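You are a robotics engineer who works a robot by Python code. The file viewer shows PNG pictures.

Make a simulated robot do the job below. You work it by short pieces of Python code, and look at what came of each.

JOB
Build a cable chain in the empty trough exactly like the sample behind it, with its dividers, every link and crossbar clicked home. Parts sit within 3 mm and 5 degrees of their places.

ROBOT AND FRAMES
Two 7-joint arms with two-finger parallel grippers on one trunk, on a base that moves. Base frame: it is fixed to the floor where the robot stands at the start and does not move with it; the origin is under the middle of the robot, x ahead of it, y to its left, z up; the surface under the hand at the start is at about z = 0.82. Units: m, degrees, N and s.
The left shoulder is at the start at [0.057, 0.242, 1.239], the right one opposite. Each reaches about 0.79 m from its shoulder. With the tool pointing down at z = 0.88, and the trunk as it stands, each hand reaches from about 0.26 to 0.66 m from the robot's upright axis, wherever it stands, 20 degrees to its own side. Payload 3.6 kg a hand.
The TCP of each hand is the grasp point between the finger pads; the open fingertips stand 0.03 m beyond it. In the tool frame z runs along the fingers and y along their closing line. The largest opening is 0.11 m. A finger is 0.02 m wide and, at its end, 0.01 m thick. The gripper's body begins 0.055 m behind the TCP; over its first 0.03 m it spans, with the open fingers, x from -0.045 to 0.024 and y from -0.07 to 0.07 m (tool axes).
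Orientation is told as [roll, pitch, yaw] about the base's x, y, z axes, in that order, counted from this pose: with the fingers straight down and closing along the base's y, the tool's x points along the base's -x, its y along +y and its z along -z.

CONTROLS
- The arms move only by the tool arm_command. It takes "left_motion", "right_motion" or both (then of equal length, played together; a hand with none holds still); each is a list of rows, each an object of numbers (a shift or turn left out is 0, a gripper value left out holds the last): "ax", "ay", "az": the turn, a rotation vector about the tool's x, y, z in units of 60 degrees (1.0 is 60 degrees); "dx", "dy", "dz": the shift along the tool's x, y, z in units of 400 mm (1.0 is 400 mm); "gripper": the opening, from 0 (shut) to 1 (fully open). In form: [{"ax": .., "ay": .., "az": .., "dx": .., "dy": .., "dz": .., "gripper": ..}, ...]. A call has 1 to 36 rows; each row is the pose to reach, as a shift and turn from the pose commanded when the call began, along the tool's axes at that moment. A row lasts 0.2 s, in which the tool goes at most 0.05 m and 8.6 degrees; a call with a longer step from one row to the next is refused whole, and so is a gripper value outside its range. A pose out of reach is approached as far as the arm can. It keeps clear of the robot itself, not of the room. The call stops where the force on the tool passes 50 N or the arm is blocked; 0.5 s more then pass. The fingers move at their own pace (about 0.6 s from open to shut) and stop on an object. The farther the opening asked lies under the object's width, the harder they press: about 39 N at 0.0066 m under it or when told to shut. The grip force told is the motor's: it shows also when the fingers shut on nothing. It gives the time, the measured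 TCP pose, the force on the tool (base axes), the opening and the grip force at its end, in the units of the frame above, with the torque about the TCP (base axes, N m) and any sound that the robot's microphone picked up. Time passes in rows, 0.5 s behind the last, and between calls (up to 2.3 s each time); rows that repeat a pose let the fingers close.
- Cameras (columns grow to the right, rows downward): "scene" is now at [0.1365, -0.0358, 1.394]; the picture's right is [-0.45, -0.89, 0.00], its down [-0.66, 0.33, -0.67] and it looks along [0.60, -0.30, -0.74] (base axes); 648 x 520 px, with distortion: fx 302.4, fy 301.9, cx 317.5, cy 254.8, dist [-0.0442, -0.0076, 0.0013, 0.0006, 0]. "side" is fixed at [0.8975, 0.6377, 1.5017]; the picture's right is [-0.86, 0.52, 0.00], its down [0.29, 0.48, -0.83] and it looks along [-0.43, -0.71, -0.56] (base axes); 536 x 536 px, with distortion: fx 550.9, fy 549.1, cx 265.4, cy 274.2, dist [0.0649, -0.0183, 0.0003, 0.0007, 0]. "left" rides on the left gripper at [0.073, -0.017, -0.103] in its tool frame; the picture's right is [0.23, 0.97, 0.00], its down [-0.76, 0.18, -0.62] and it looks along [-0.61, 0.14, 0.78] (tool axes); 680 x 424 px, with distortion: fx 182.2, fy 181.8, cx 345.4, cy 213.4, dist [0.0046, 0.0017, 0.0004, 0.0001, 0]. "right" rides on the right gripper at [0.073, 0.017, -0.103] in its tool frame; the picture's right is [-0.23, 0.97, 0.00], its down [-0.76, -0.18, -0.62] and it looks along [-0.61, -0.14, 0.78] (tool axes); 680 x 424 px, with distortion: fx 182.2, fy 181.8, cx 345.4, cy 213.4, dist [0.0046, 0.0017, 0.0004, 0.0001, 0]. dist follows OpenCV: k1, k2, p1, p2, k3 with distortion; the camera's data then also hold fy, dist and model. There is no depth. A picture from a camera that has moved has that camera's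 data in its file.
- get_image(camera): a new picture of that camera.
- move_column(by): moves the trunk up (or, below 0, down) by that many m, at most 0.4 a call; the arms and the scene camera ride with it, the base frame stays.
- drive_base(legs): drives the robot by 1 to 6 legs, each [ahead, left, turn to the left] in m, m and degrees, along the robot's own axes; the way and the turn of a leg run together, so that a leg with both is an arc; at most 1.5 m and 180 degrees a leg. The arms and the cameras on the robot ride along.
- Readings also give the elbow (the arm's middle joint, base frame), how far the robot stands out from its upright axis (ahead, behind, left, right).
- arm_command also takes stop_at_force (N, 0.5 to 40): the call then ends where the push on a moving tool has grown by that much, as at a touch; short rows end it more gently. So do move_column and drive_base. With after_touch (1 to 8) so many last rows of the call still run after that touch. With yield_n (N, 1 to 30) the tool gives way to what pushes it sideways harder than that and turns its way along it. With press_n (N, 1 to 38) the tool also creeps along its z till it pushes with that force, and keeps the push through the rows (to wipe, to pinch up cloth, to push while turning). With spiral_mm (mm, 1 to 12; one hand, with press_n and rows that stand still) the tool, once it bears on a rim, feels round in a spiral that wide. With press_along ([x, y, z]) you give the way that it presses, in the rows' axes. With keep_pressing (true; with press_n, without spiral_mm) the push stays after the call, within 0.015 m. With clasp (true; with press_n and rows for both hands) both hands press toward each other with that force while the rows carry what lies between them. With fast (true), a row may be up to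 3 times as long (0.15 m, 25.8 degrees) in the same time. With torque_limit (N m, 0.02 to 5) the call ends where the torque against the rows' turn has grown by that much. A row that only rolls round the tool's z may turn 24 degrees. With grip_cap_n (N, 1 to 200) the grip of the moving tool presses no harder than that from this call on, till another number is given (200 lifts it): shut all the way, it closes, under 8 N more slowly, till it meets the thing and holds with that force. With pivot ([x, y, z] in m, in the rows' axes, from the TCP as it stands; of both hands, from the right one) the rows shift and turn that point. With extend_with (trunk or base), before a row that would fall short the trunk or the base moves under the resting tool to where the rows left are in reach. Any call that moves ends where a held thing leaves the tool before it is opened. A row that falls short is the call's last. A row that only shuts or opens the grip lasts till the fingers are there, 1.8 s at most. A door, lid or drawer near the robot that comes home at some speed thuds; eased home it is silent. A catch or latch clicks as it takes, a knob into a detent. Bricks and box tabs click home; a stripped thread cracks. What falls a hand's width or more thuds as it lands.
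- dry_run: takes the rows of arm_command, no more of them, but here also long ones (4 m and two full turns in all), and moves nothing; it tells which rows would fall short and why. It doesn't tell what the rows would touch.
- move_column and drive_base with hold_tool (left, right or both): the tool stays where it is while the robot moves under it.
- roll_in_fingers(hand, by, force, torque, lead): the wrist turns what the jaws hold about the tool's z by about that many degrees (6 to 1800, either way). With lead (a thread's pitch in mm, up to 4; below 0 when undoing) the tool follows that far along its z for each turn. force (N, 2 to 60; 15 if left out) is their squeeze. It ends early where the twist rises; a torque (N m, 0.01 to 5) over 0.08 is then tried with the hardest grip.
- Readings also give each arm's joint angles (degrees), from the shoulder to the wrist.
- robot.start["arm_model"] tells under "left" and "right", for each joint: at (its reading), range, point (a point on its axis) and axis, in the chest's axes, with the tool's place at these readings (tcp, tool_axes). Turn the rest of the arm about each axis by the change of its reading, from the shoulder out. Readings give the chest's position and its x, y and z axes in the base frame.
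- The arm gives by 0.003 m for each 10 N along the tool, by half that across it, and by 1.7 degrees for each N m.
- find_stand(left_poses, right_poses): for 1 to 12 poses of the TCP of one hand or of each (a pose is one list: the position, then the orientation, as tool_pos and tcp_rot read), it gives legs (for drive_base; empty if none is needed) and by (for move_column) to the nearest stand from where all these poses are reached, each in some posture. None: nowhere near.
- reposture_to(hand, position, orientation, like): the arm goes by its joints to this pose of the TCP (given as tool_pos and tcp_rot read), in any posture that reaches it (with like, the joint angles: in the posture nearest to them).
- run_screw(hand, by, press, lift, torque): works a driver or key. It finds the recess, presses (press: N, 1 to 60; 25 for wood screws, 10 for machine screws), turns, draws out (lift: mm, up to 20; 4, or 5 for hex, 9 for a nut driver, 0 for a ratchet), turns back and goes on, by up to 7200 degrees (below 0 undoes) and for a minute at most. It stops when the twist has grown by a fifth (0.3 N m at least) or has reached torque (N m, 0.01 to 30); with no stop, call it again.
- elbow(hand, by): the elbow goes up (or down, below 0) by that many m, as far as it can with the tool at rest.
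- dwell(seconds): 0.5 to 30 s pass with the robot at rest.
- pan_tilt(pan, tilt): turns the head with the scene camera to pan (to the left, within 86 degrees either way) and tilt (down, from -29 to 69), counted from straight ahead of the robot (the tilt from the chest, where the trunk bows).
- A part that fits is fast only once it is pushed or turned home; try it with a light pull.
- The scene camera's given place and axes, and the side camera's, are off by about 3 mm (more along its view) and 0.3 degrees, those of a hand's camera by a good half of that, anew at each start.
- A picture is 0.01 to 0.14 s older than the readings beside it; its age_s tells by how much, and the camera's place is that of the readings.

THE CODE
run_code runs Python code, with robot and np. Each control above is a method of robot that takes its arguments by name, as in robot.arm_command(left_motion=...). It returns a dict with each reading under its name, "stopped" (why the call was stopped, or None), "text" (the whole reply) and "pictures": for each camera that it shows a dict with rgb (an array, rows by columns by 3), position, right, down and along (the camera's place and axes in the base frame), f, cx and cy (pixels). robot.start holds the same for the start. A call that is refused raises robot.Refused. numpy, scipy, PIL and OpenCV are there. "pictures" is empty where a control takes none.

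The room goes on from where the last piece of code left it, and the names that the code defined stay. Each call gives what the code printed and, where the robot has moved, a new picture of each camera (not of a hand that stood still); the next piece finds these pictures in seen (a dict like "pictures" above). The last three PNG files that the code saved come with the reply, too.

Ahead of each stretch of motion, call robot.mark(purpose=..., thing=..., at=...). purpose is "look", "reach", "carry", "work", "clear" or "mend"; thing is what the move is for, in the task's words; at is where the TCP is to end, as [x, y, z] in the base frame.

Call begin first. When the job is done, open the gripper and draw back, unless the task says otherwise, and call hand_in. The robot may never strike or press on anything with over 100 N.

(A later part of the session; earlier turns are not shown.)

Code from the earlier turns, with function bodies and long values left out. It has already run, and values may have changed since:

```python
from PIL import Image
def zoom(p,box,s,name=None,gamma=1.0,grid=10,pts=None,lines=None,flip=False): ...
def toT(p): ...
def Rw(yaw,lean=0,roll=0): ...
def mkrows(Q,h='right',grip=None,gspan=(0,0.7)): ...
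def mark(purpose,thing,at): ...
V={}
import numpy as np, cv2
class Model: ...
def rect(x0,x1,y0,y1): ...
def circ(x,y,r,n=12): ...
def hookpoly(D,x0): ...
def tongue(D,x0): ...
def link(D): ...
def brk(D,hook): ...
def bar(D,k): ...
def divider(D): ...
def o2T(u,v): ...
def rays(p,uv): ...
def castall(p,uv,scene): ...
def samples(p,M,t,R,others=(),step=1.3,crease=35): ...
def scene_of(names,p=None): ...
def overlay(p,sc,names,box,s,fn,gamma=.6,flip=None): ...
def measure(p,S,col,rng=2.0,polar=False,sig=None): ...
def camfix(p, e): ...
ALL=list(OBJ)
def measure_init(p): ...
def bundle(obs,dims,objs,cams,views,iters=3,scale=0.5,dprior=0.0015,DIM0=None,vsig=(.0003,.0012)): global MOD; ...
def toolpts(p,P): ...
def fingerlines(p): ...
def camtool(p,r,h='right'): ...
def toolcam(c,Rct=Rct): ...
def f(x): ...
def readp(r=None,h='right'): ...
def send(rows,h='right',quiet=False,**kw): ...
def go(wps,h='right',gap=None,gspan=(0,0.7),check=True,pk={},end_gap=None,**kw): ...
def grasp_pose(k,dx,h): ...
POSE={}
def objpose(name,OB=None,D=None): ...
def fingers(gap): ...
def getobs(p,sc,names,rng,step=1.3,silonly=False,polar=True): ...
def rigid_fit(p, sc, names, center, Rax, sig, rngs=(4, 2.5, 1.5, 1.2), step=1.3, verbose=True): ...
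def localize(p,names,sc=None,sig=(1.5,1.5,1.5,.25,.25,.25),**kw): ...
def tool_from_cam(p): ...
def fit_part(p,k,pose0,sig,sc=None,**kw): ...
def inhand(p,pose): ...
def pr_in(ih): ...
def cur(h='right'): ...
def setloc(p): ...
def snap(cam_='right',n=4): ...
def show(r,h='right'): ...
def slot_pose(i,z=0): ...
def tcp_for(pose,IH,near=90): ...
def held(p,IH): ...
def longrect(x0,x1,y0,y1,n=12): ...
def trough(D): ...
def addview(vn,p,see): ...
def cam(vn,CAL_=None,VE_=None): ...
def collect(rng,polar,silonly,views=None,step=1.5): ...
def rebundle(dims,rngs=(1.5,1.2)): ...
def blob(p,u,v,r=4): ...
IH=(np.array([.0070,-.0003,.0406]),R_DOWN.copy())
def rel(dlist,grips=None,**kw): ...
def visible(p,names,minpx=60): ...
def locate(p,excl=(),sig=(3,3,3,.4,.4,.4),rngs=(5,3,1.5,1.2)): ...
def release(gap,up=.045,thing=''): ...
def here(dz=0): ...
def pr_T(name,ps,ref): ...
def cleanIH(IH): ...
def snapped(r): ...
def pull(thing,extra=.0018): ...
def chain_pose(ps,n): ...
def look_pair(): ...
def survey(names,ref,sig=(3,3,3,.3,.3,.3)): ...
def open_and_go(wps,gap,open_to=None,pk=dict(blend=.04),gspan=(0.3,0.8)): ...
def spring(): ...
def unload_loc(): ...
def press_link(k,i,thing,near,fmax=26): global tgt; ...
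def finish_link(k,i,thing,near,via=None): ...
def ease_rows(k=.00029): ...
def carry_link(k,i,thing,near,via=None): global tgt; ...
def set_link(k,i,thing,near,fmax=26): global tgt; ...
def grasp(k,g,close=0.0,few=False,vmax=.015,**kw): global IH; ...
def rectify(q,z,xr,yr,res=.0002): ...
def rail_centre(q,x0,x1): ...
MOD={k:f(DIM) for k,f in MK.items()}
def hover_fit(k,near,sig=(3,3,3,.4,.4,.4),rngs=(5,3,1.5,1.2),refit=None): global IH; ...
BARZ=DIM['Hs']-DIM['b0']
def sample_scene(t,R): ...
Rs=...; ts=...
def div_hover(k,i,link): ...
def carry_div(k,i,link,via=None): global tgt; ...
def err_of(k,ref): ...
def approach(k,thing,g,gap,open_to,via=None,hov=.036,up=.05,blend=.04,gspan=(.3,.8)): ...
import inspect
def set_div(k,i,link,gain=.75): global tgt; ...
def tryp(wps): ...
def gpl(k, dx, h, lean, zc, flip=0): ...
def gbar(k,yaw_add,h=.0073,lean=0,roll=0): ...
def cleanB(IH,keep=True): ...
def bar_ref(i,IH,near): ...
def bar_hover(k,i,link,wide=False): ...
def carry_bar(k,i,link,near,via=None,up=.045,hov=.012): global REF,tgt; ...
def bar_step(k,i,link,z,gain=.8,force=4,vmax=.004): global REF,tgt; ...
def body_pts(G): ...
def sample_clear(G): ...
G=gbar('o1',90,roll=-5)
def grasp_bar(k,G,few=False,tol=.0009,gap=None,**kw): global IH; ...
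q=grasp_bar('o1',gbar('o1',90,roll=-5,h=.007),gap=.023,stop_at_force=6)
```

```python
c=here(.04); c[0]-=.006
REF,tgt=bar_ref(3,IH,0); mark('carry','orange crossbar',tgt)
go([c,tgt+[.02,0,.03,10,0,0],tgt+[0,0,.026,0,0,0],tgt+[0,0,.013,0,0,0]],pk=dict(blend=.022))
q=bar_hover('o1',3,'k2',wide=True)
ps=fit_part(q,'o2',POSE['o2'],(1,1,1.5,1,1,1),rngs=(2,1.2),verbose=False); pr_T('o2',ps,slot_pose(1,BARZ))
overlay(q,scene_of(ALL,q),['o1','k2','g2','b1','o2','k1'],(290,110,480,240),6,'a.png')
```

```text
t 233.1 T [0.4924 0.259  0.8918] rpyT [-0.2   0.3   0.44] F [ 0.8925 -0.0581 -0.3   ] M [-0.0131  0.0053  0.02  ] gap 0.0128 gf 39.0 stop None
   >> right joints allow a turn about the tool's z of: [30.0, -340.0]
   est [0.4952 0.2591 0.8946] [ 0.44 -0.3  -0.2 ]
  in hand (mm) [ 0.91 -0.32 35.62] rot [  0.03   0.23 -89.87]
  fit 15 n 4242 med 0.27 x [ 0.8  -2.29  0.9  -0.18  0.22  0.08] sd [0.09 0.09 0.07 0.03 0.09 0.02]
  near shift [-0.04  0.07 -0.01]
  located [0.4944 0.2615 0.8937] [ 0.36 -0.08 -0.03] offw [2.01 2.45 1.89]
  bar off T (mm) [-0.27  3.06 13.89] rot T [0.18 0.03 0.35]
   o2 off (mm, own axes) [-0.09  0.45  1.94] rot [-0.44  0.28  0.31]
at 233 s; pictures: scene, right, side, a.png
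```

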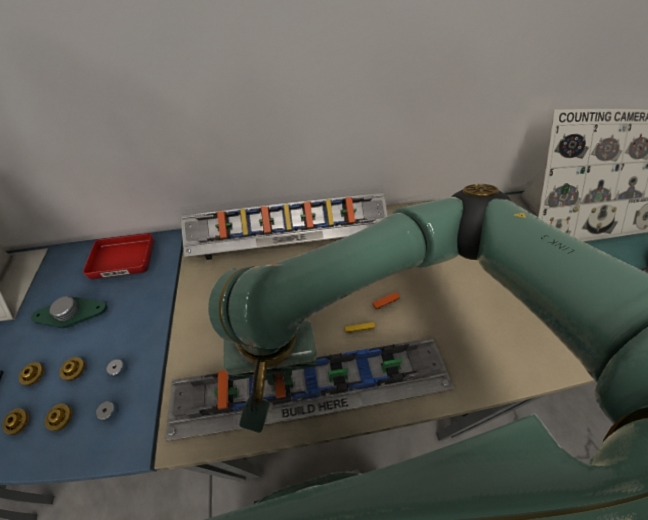

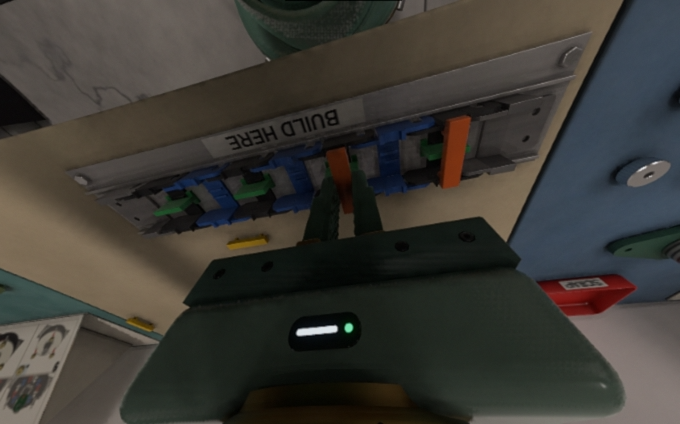

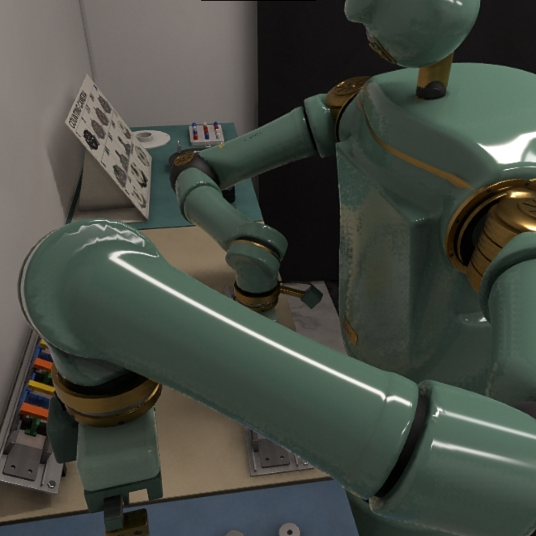

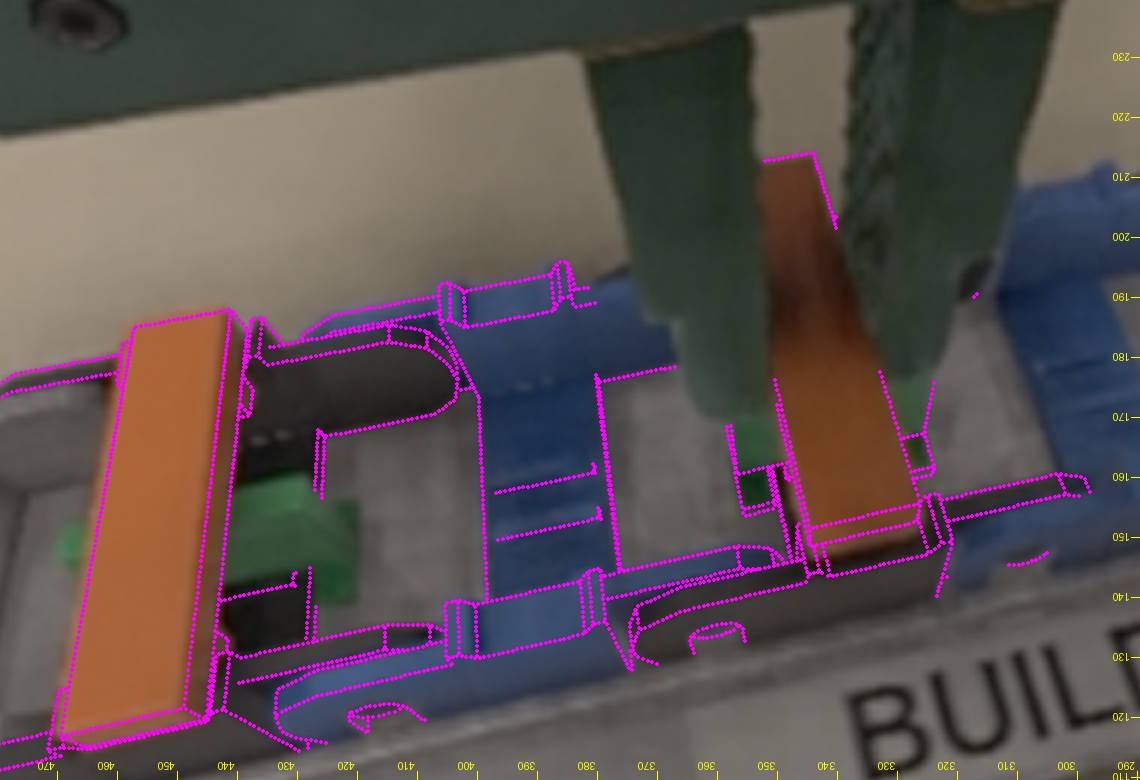

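```python
for key in ('o1pre','o1low'):
    p=V[key]; sc=scene_of(ALL,p); sc.update(sample_scene(ts,Rs))
    nm=['kS3','bS4','bS2','gS3']
    R,t=rigid_fit(p,sc,nm,ts+Rs@np.array([-.15,0,0]),Rs,(3,3,3,.6,.6,.6),rngs=(7,4,2.5,1.5,1.2))
    t2,R2=R@ts+t,R@Rs; sc.update(sample_scene(t2,R2))
    for b in ('oS3','yS4'):
        Rb,tb=rigid_fit(p,sc,[b],sc[b][1],sc[b][2],(1,1,2,.3,.3,.3),rngs=(4,2.5,1.5,1.2))
        print(key,b,np.round(1000*R2.T@(Rb@sc[b][1]+tb-sc[b][1]),2))
overlay(p,sc,nm+['oS3','yS4'],(0,20,320,280),4,'a.png')
zoom(q,(310,135,370,225),12,'b.png',gamma=.7,flip=True)
```

```text
  fit 4 n 1921 med 0.18 x [-1.14  0.07 -0.19 -0.45 -0.08 -0.41] sd [0.02 0.04 0.08 0.11 0.09 0.04]
  fit ['oS3'] n 321 med 0.37 x [-0.48  0.16  2.28 -0.05  0.08  0.18] sd [0.13 0.1  0.29 0.28 0.29 0.19]
o1pre oS3 [-0.48  0.16  2.28]
  fit ['yS4'] n 263 med 0.11 x [ 0.12  2.37  8.06 -0.02  0.02 -0.02] sd [0.06 0.14 0.36 0.29 0.3  0.07]
o1pre yS4 [0.12 2.37 8.06]
  fit 4 n 2050 med 0.2 x [-1.41 -0.03 -0.06  0.04  0.05 -0.4 ] sd [0.02 0.04 0.07 0.09 0.07 0.03]
  fit ['oS3'] n 410 med 0.35 x [-1.31  1.52  4.18 -0.07  0.12  0.15] sd [0.12 0.17 0.29 0.27 0.28 0.15]
o1low oS3 [-1.31  1.52  4.18]
  fit ['yS4'] n 238 med 0.19 x [ 0.41  0.66  7.42 -0.06  0.03  0.03] sd [0.07 0.07 0.39 0.28 0.3  0.08]
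o1low yS4 [0.41 0.66 7.42]
at 233 s; pictures: a.png, b.png
```

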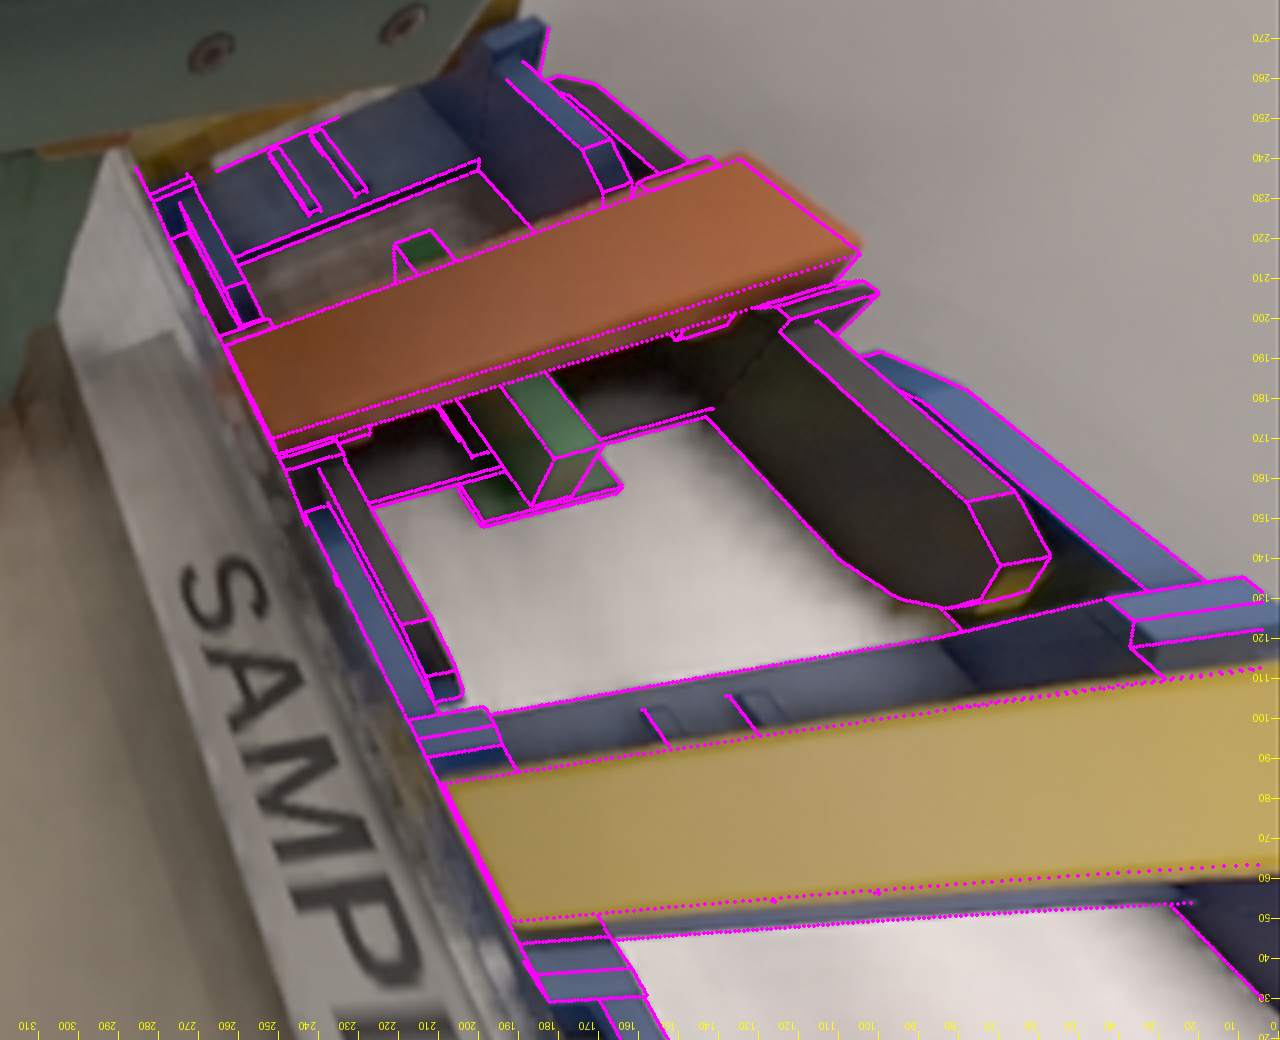

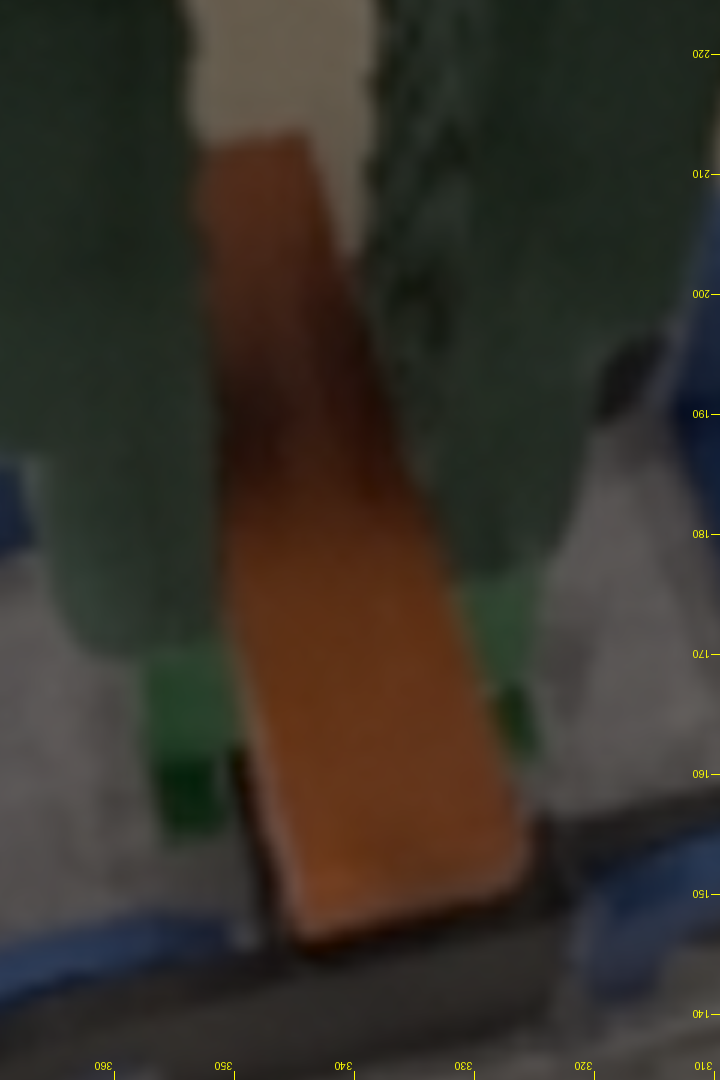

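```python
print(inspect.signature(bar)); 
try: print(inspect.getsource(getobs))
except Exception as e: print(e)
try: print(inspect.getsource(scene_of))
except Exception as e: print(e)
m=MOD['obar']; print(type(m),[a for a in dir(m) if not a.startswith('_')])
import dis
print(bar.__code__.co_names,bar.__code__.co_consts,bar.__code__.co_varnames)
a=zoom(V['o2g'],(310,135,370,225),10,gamma=.7,flip=True); b=zoom(V['o1g'],(310,135,370,225),10,gamma=.7,flip=True)
im=Image.new('RGB',(1200,900)); im.paste(a,(0,0)); im.paste(b,(600,0)); im.save('a.png')
```

```text
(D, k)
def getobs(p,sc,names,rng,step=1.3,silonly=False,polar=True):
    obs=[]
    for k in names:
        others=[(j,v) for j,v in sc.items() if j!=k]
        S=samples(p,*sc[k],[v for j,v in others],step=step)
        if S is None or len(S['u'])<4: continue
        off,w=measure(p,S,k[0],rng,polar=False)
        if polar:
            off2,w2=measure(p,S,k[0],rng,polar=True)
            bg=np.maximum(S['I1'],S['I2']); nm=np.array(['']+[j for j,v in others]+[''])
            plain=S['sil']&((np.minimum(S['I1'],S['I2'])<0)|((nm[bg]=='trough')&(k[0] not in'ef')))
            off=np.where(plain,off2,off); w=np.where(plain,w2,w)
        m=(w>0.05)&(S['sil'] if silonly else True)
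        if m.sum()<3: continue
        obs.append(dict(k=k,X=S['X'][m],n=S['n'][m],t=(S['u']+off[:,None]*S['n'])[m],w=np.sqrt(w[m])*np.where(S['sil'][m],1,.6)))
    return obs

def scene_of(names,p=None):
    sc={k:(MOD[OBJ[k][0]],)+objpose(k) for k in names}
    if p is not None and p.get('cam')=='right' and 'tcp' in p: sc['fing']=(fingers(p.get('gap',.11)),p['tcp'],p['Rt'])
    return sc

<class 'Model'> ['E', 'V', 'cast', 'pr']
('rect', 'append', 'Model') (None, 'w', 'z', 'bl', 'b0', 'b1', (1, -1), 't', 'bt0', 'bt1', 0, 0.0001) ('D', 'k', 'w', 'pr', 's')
at 233 s; pictures: a.png
```

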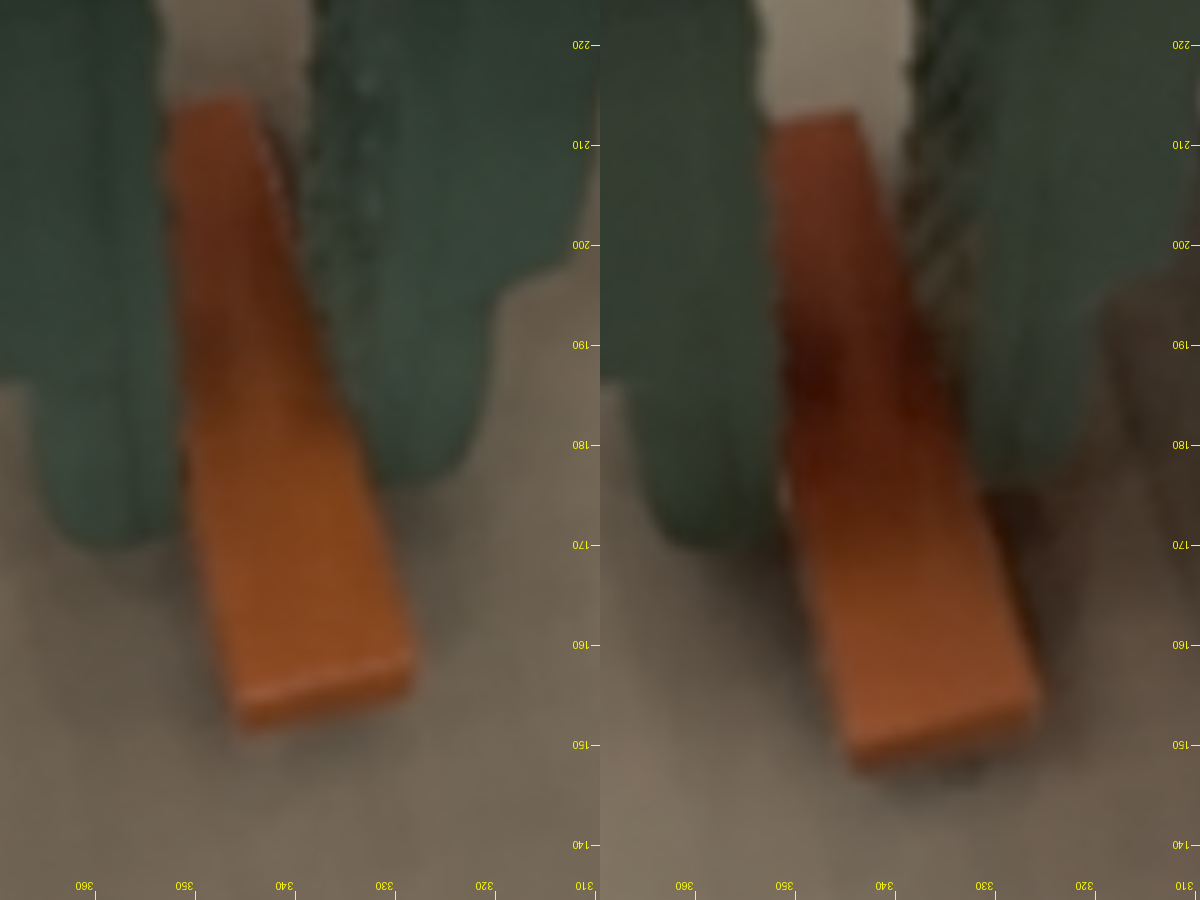

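```python
for key,p in (('g',V['o1g']),('hov',q)):
  for x0 in (.0008,.0022,.003):
    ih=(np.array([x0,-.0003,.0356]),cleanB(IH)[1])
    ps=fit_part(p,'o1',held(p,ih),(.5,1.5,1.5,.4,.5,.5),rngs=(1.5,1.2,1.0)); pr_in(inhand(p,ps))
ih=inhand(p,ps); P0=POSE['o1']; POSE['o1']=ps
overlay(q,scene_of(ALL,q),['o1'],(310,135,370,225),10,'a.png'); POSE['o1']=P0
```

```text
fit ['o1'] n 92 med 0.27 x [ 0.2  -0.02 -0.26 -0.05  0.02  0.13] sd [0.21 0.5  0.9  0.39 0.49 0.34]
  in hand (mm) [ 0.82 -0.5  35.86] rot [ -0.     0.02 -89.87]
  fit ['o1'] n 100 med 0.24 x [ 0.08  0.37  0.63  0.02 -0.02  0.16] sd [0.21 0.5  0.91 0.38 0.49 0.34]
  in hand (mm) [ 1.83 -0.38 34.97] rot [  0.07  -0.02 -89.84]
  fit ['o1'] n 97 med 0.22 x [ 0.06  0.97  0.85  0.01 -0.03  0.17] sd [0.21 0.5  0.91 0.38 0.49 0.34]
  in hand (mm) [ 2.03 -0.36 34.75] rot [  0.06  -0.03 -89.83]
  fit ['o1'] n 90 med 0.45 x [-0.27 -1.49  0.01  0.05 -0.02 -0.17] sd [0.23 0.45 1.29 0.4  0.49 0.4 ]
  in hand (mm) [ 2.29 -0.03 35.59] rot [  0.1   -0.02 -90.17]
  fit ['o1'] n 89 med 0.51 x [-0.26 -0.27  0.49  0.02 -0.01 -0.15] sd [0.23 0.44 1.25 0.4  0.49 0.38]
  in hand (mm) [ 2.47 -0.04 35.11] rot [  0.07  -0.01 -90.15]
  fit ['o1'] n 89 med 0.52 x [-0.26  0.44  0.74  0.01 -0.01 -0.14] sd [0.23 0.44 1.23 0.4  0.49 0.38]
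  in hand (mm) [ 2.56 -0.04 34.86] rot [  0.06  -0.01 -90.14]
at 233 s; pictures: a.png
```

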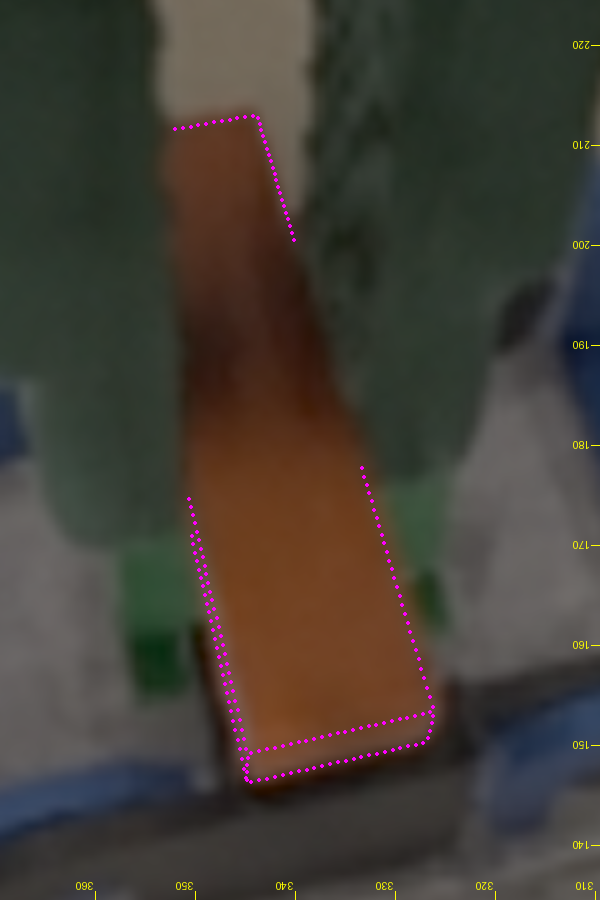

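```python
IH=(np.array([.0022,-.00025,.0349]),cleanB(IH)[1]); BARZ=.0208
POSE['o2']=slot_pose(1,BARZ+.0003)
q=bar_step('o1',3,'k2',.0065)
```

```text
t 234.2 T [0.4922 0.2557 0.885 ] rpyT [-0.1   0.3   0.54] F [ 0.1019 -0.4996  0.5   ] M [0.0015 0.0223 0.02  ] gap 0.0128 gf 39.0 stop None
   >> right joints allow a turn about the tool's z of: [30.0, -330.0]
   est [0.4943 0.2582 0.8869] [ 0.54 -0.3  -0.1 ]
  in hand (mm) [ 2.47 -0.09 34.88] rot [  0.1    0.01 -90.07]
  fit 15 n 4144 med 0.26 x [-1.05  0.06  0.41 -0.11  0.16  0.16] sd [0.07 0.08 0.06 0.03 0.09 0.02]
  near shift [-0.08 -0.07 -0.  ]
  located [0.4952 0.258  0.8865] [ 0.38 -0.14  0.01] offw [3.   2.34 1.48]
  bar off T (mm) [-0.91 -0.15  6.06] rot T [0.01 0.09 0.2 ]
at 234 s; pictures: scene, right, side
```

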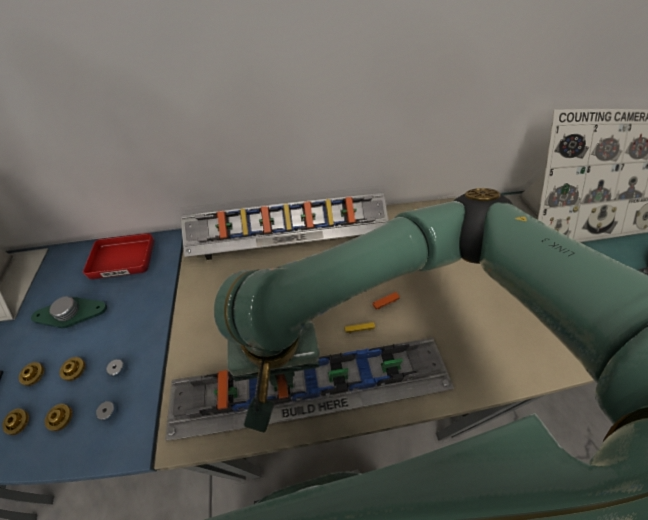

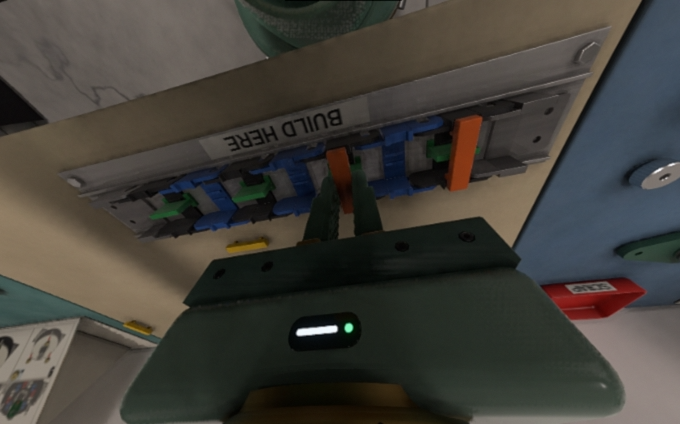

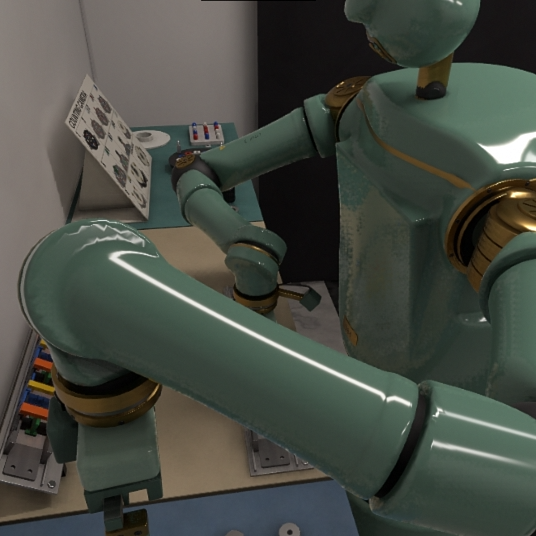

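```python
def bar_press(k,i,link,force=12,gain=.75):
    global REF,tgt
    REF,tgt=bar_ref(i,IH,here(0)[3]); mark('work',('orange' if k[0]=='o' else 'yellow')+' crossbar',tgt)
    c=here(0); t1=tgt.copy(); t1[:2]=c[:2]+gain*(t1[:2]-c[:2]); t1[3:]=c[3:]
    mid=t1.copy(); mid[2]=c[2]-.0015
    r=go([mid,t1+[0,0,-.007,0,0,0]],pk=dict(vmax=.0025,acc=.7,blend=.001),stop_at_force=force)
    print(snapped(r)); return bar_hover(k,i,link)
q=bar_press('o1',3,'k2')
```

```text
t 236.0 T [0.4936 0.2558 0.8803] rpyT [-0.1   0.3   0.44] F [0.2279 0.747  0.9   ] M [ 0.0247 -0.033  -0.01  ] gap 0.0125 gf 39.1 stop stopped in row 6 (right hand): the force on the tool changed by as much as was asked; the commanded pose now lies on the row's line, as far along as the tool got
   >> right joints allow a turn about the tool's z of: [30.0, -330.0] | stopped in row 6 (right hand): the force on the tool changed by as much as was asked; the commanded pose now lies on the row's line, as far along as the tool got
   est [0.4966 0.2582 0.8818] [ 0.44 -0.3  -0.1 ]
[]
  in hand (mm) [ 2.4  -0.03 34.89] rot [  0.09   0.   -90.05]
  fit 15 n 4325 med 0.28 x [ 0.52  0.74  0.29 -0.15  0.23  0.08] sd [0.06 0.07 0.05 0.03 0.09 0.02]
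  near shift [-0.09 -0.05 -0.02]
  located [0.496  0.2574 0.8815] [ 0.36 -0.07  0.05] offw [2.42 1.56 1.16]
  bar off T (mm) [-0.09 -0.77  1.04] rot T [0.05 0.02 0.18]
at 236 s; pictures: scene, right, side
```

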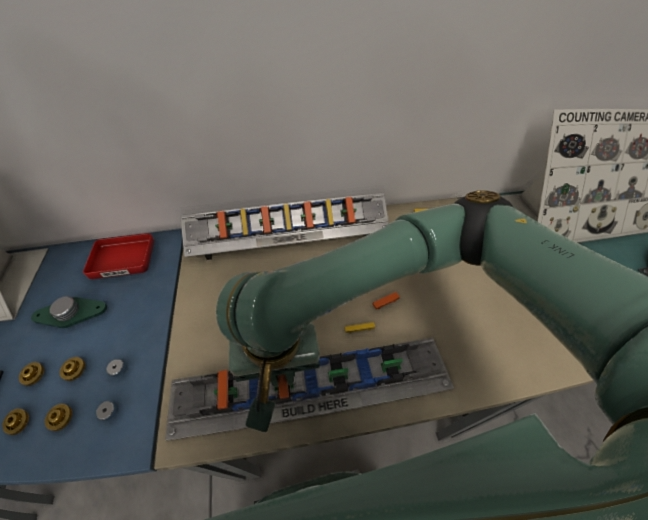

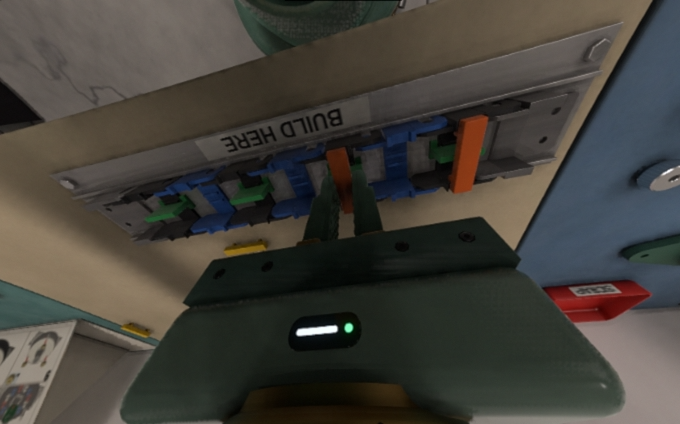

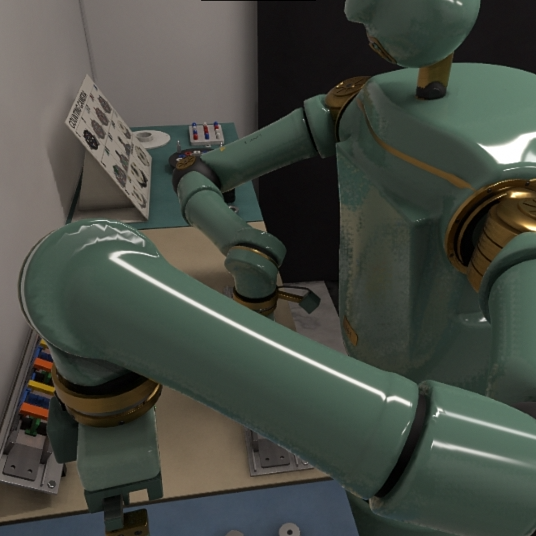

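```python
r=rel([(-.0002,.0007,-.0003),(-.0002,.0007,-.002),(-.0002,.0007,-.004),(-.0002,.0007,-.006),(-.0002,.0007,-.008)],stop_at_force=16)
print(snapped(r)); q=bar_hover('o1',3,'k2')
overlay(q,scene_of(ALL,q),['o1','k2','g2'],(300,125,390,225),10,'a.png')
```

```text
t 237.7 T [0.4938 0.256  0.8803] rpyT [-0.1   0.3   0.54] F [0.2522 0.4317 2.    ] M [0.0276 0.0116 0.02  ] gap 0.0125 gf 39.8 stop stopped in row 5 (right hand): the force on the tool changed by as much as was asked; the commanded pose now lies on the row's line, as far along as the tool got
   >> right joints allow a turn about the tool's z of: [30.0, -330.0] | stopped in row 5 (right hand): the force on the tool changed by as much as was asked; the commanded pose now lies on the row's line, as far along as the tool got
   est [0.4963 0.2576 0.8815] [ 0.54 -0.3  -0.1 ]
[]
  in hand (mm) [ 2.4  -0.07 34.88] rot [  0.09   0.01 -90.06]
  fit 15 n 4192 med 0.27 x [-0.06 -0.03 -0.03 -0.14  0.19  0.15] sd [0.06 0.07 0.06 0.03 0.09 0.02]
  near shift [-0.13  0.02 -0.01]
  located [0.4962 0.2577 0.8815] [ 0.39 -0.11  0.04] offw [2.39 1.61 1.18]
  bar off T (mm) [ 0.09 -0.52  1.06] rot T [0.04 0.06 0.21]
at 238 s; pictures: scene, side, a.png
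```

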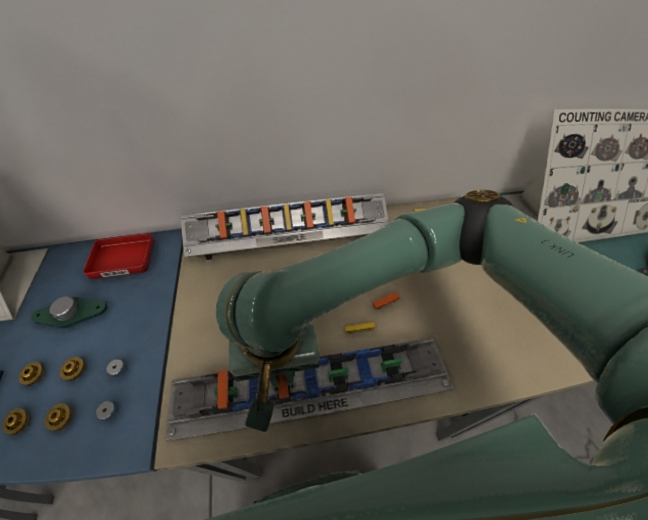

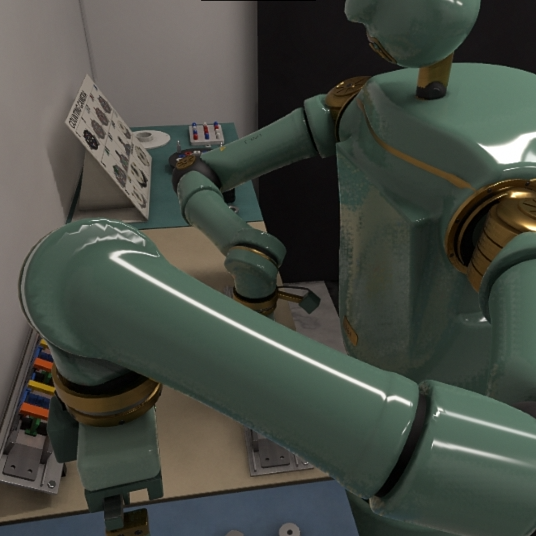

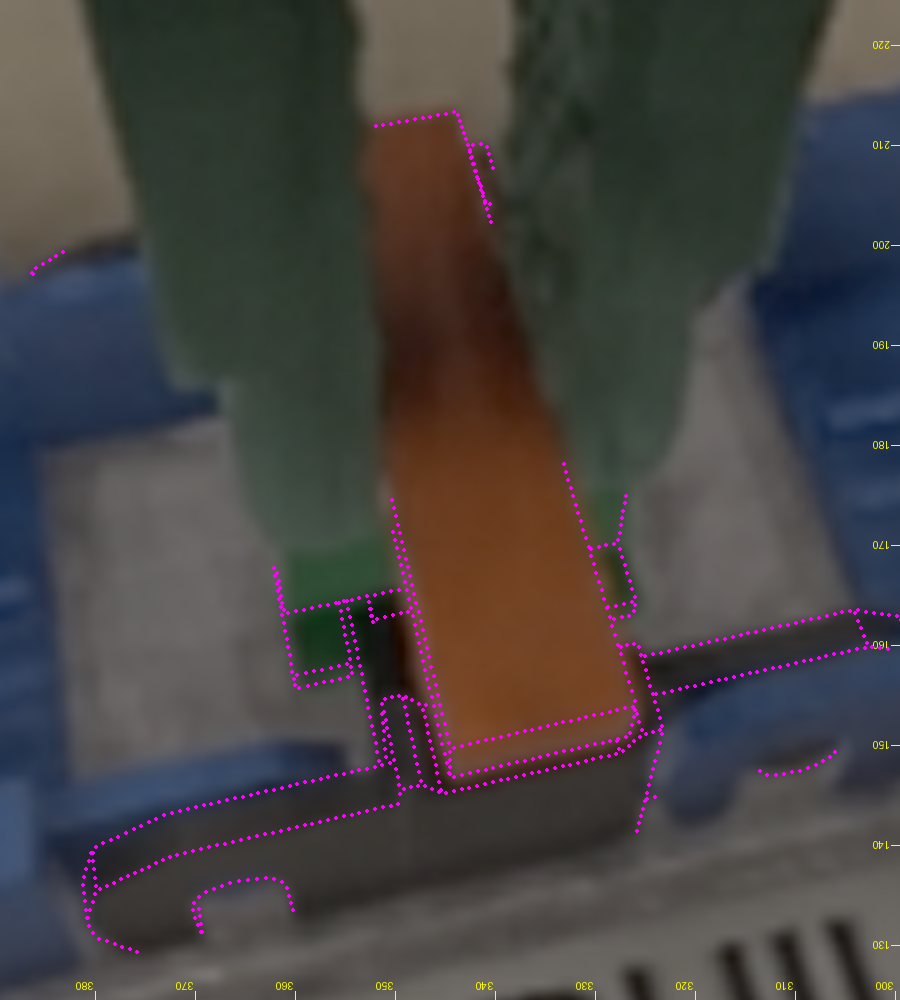

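```python
mark('mend','orange crossbar',here(.002))
g=.0175/.11
r=rel([(0,0,0),(0,.0003,.0012),(0,.0004,.0022),(0,.0004,.0022),(0,.0004,.0022)],grips=[g,g,g,g,0])
print(snapped(r))
p=snap(); q=locate(p,excl=['o1'],sig=(2,2,2,.3,.3,.3)); setloc(q)
ps=fit_part(q,'o1',POSE['o1'],(.5,1,.8,.5,.5,.5),rngs=(2.5,1.5,1.2)); IH=inhand(q,ps); pr_in(IH); POSE['o1']=ps; print(np.round(1000*(ps[0]-REF[0]),2))
```

```text
t 239.0 T [0.4938 0.2567 0.8808] rpyT [-0.1   0.4   0.44] F [ 0.9799 -0.7809  0.8   ] M [-0.0407 -0.0063 -0.02  ] gap 0.0128 gf 39.1 stop None
   >> right joints allow a turn about the tool's z of: [30.0, -330.0]
   est [0.4962 0.2583 0.882 ] [ 0.44 -0.4  -0.1 ]
[]
  fit 15 n 3874 med 0.27 x [-0.49 -0.45 -1.17 -0.09  0.1   0.05] sd [0.07 0.08 0.06 0.03 0.1  0.02]
  located [0.4967 0.2587 0.8832] [ 0.39 -0.3  -0.01] offw [2.88 2.05 2.36]
  fit ['o1'] n 94 med 0.45 x [-0.58 -0.1   0.03  0.06 -0.08 -0.18] sd [0.22 0.3  0.72 0.49 0.49 0.39]
  in hand (mm) [ 2.62 -0.71 36.55] rot [  0.31  -0.03 -90.18]
[-0.01  0.06  1.1 ]
at 239 s; pictures: scene, side
```

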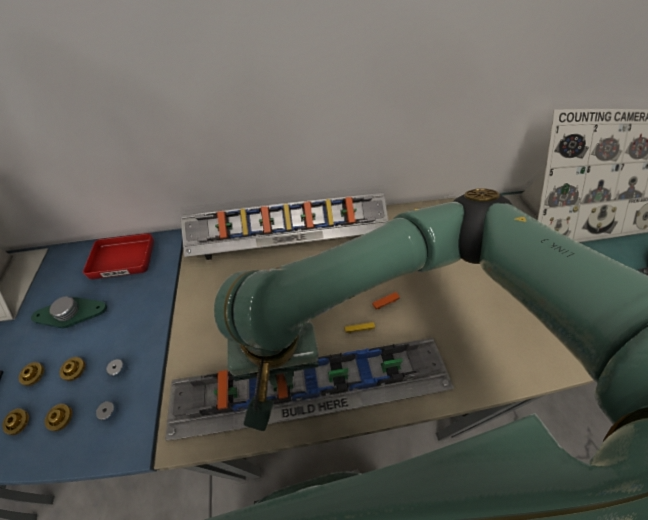

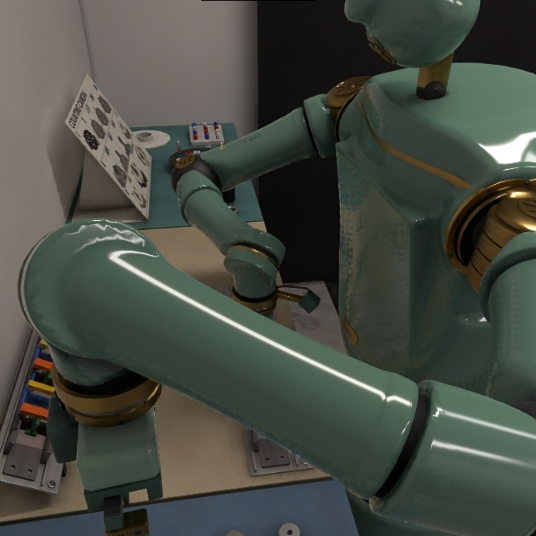

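```python
mark('work','orange crossbar',here(-.001))
r=rel([(0,0,-z) for z in (.002,.004,.006,.008,.010)],stop_at_force=16)
print(snapped(r)); IH[0][1]=-.0002; q=bar_hover('o1',3,'k2')
```

```text
t 240.6 T [0.4946 0.255  0.8808] rpyT [-0.1   0.3   0.54] F [ 1.5476 -2.3864  1.6   ] M [-0.0039  0.0092  0.05  ] gap 0.0128 gf 39.6 stop stopped in row 5 (right hand): the force on the tool changed by as much as was asked; the commanded pose now lies on the row's line, as far along as the tool got
   >> right joints allow a turn about the tool's z of: [30.0, -330.0] | heard: snap | stopped in row 5 (right hand): the force on the tool changed by as much as was asked; the commanded pose now lies on the row's line, as far along as the tool got
   est [0.4975 0.257  0.8832] [ 0.54 -0.3  -0.1 ]
['heard: snap']
  in hand (mm) [ 2.65 -0.18 36.52] rot [  0.33  -0.01 -90.18]
  fit 15 n 4554 med 0.28 x [ 1.13 -1.12  1.38 -0.11  0.09  0.15] sd [0.07 0.07 0.05 0.03 0.09 0.02]
  near shift [-0.01  0.01  0.02]
  located [0.4964 0.2582 0.8818] [ 0.39 -0.21  0.01] offw [1.75 3.19 1.  ]
  bar off T (mm) [-0.26  0.   -0.27] rot T [-0.02 -0.09  0.03]
at 241 s; pictures: scene, side
```

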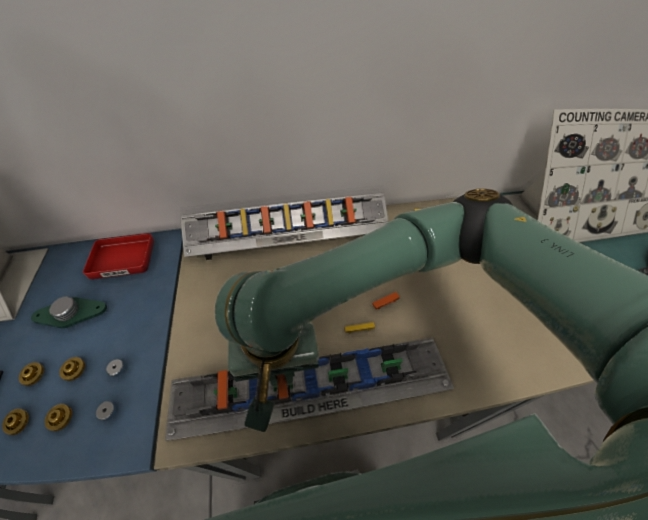

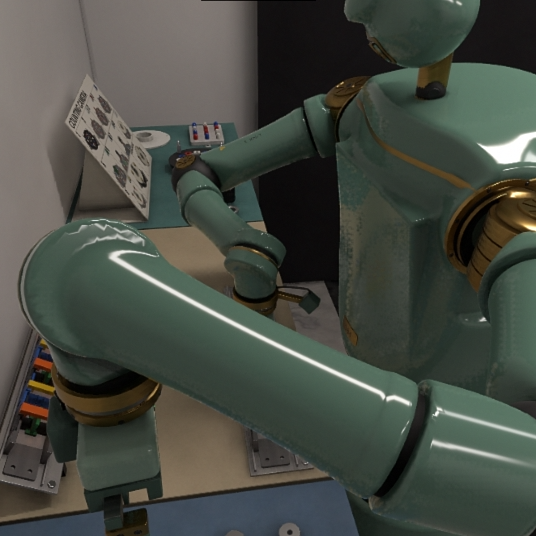

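```python
POSE['o1']=slot_pose(3,BARZ)
def grasp_bar(k,G,few=False,tol=(-.0015,.0007),gap=None,**kw):
    global IH
    c=cur()[0]; mid=G.copy(); mid[2]=max(G[2]+.010,c[2]-.010)
    r=go([mid,G],pk=dict(vmax=.008,acc=.5,blend=.01),gap=gap,gspan=(0,.3),**kw)
    assert r['stopped'] is None
    p=snap(); q=locate(p,sig=(2,2,1.2,.3,.3,.3)); setloc(q); V[k+'low']=q
    d=G[:3]-q['tcp']; print('  to go',np.round(1000*d,2))
    if not tol[0]<d[2]<tol[1]: dz=d[2]*(.6 if d[2]<0 else 1); rel([(0,0,dz)]*3,grips=[None,None,0])
    else: rel([(0,0,0)],grips=[0])
    return seat_bar(k,G,few)
def seat_bar(k,G,few=False):
    global IH
    p=snap(); q=locate(p,excl=[] if few else [k],sig=(2,2,1.2,.3,.3,.3)); setloc(q); V[k+'g']=q
    t,R=inhand(q,objpose(k)); top=t+R@np.array([0,0,.009]); ih=cleanB((t,R)); top[1]=-.0002
    top[2]-=.5*abs(np.sin(np.radians(G[5])))*(.0118 if k[0]=='o' else .0075)
    ih=(top-ih[1]@np.array([0,0,.009]),ih[1])
    for dx in(-.002,.002,0):
        ps=fit_part(q,k,held(q,(ih[0]+[dx,0,0],ih[1])),(.5,2,.8 if few else .4,.5,1.5 if G[5] else .5,.5),rngs=(4,2.5,1.5,1.2),verbose=False); IH=inhand(q,ps); pr_in(IH)
    POSE[k]=ps; print('  tip over the bar base %.1f mm'%(1000*(IH[0][2]-.030)))
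    return q
G=gbar('y1',90,h=.006); print(G)
q=approach('y1','yellow crossbar',G,.026,.021,hov=.022,up=.035,blend=.02,gspan=(.3,.8))
overlay(q,scene_of(ALL,q),['y1'],(290,100,400,220),6,'a.png')
```

```text
[ 0.5717  0.1088  0.857  89.9129  0.      0.    ]
t 244.8 T [0.5672 0.1069 0.8774] rpyT [ 0.2  -0.3  89.64] F [-0.1067 -0.2619  0.2   ] M [0.0053 0.0131 0.01  ] gap 0.0244 gf 0.1 stop None
   >> right joints allow a turn about the tool's z of: [140.0, -220.0]
   est [0.5689 0.1101 0.8784] [89.64  0.3   0.2 ]
  fit 12 n 2683 med 0.28 x [-1.08  1.54 -1.21  0.08  0.07  0.16] sd [0.05 0.07 0.09 0.08 0.04 0.02]
   y1 off (mm, own axes) [ 0.32 -0.21 -0.  ] rot [-0.  -0.  -0.5]
  located [0.57   0.1086 0.8796] [89.48  0.22  0.12] offw [2.82 1.65 2.21]
  to go [ 0.0017  0.0002 -0.0226  0.431  -0.2203 -0.1247]
at 245 s; pictures: scene, right, side, a.png
```

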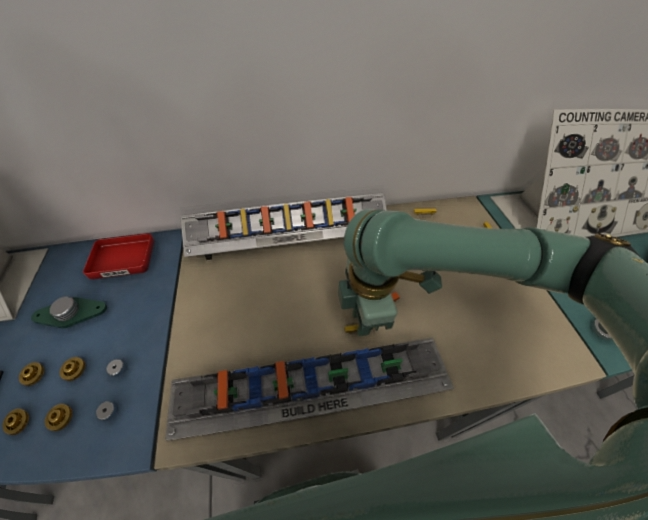

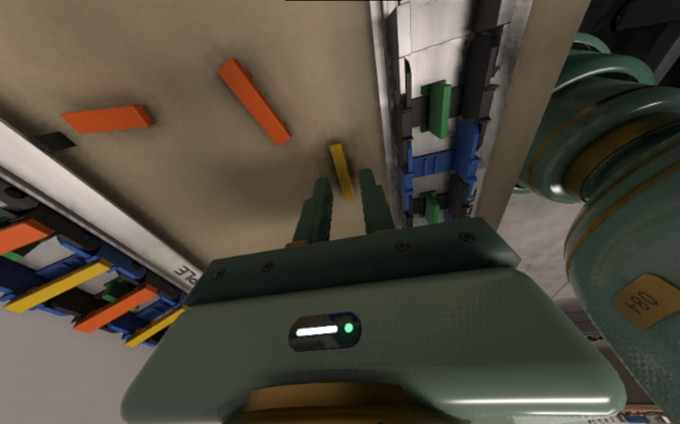

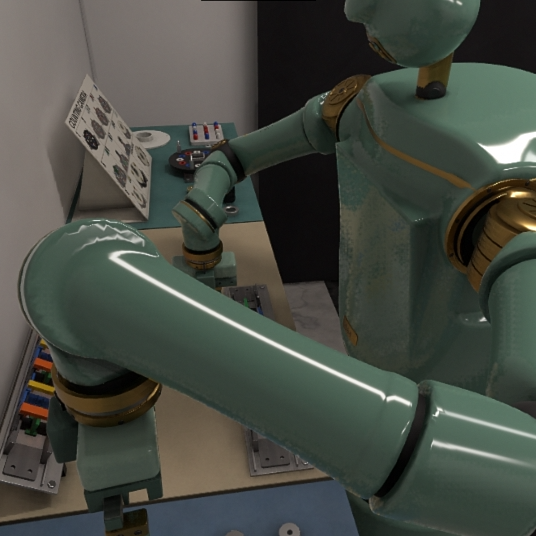

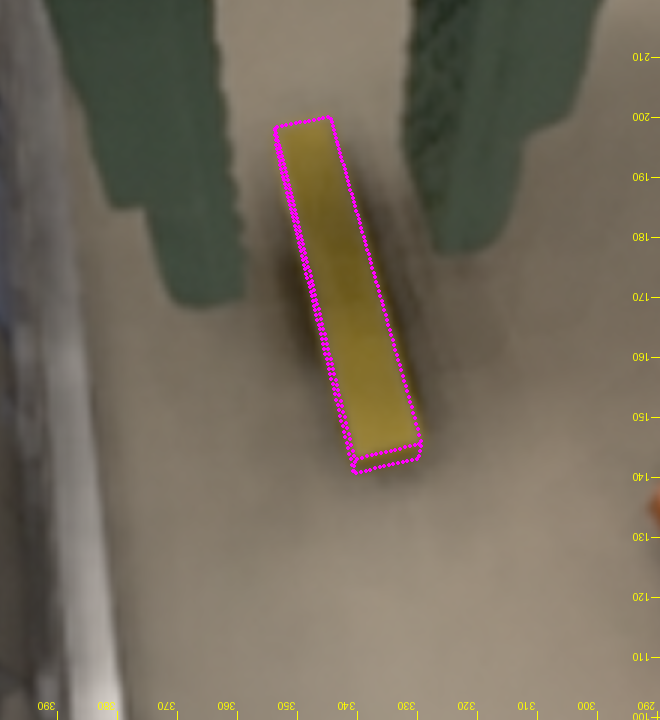

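```python
G=gbar('y1',90,h=.006)
q=grasp_bar('y1',G,tol=(-.002,.002))
overlay(q,scene_of(ALL,q),['y1'],(310,135,370,225),8,'b.png')
q=carry_bar('y1',2,'b1',0,up=.05,hov=.011)
overlay(q,scene_of(ALL,q),['y1','b1','o1','o2'],(270,110,420,240),7,'a.png')
```

```text
t 246.3 T [0.5698 0.1066 0.8543] rpyT [-0.1   0.3  89.84] F [-0.3832 -0.3784  0.5   ] M [-0.0291 -0.034   0.01  ] gap 0.0244 gf 0.1 stop None
   >> right joints allow a turn about the tool's z of: [140.0, -200.0]
   est [0.5726 0.1083 0.8565] [89.84 -0.3  -0.1 ]
  fit 10 n 2721 med 0.3 x [ 0.17  0.29 -0.6   0.13  0.1   0.42] sd [0.04 0.04 0.08 0.07 0.03 0.01]
  located [0.5724 0.108  0.8571] [89.42 -0.43 -0.2 ] offw [2.65 1.36 2.81]
  to go [-0.45  0.57 -0.06]
t 246.9 T [0.5699 0.107  0.8541] rpyT [ 0.    0.3  89.84] F [-0.422  -0.2862  0.2   ] M [ 0.0092  0.0039 -0.01  ] gap 0.0088 gf 39.0 stop None
   >> right joints allow a turn about the tool's z of: [140.0, -200.0]
   est [0.5725 0.1083 0.8569] [89.84 -0.3   0.  ]
  fit 9 n 2766 med 0.29 x [-0.03 -0.02  0.05  0.12  0.13  0.41] sd [0.04 0.04 0.07 0.07 0.03 0.01]
  located [0.5725 0.1083 0.8569] [89.43 -0.42 -0.13] offw [2.68 1.37 2.75]
  in hand (mm) [-0.95 -0.25 35.85] rot [  0.46  -0.01 -90.04]
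  in hand (mm) [-0.45 -0.24 35.78] rot [  0.39  -0.02 -90.05]
  in hand (mm) [-0.63 -0.24 35.82] rot [  0.42  -0.02 -90.05]
  tip over the bar base 5.8 mm
t 250.7 T [0.491  0.3035 0.8923] rpyT [0.4  0.4  0.44] F [-0.3541  0.0679 -1.    ] M [0.0184 0.0078 0.02  ] gap 0.0088 gf 38.5 stop None
   >> right joints allow a turn about the tool's z of: [30.0, -340.0]
   est [0.4937 0.3048 0.8951] [ 0.44 -0.4   0.4 ]
  in hand (mm) [-0.2   0.01 35.83] rot [  0.47   0.   -90.12]
  fit 15 n 3957 med 0.27 x [ 0.03 -0.56  0.83  0.    0.15  0.09] sd [0.11 0.07 0.1  0.03 0.12 0.02]
  near shift [-0.08 -0.09 -0.01]
  located [0.4936 0.3053 0.8942] [ 0.35 -0.25  0.4 ] offw [2.6  1.87 1.92]
  bar off T (mm) [ 0.35  1.41 12.87] rot T [ 0.38 -0.17  0.12]
at 251 s; pictures: scene, right, side, b.png, a.png
```

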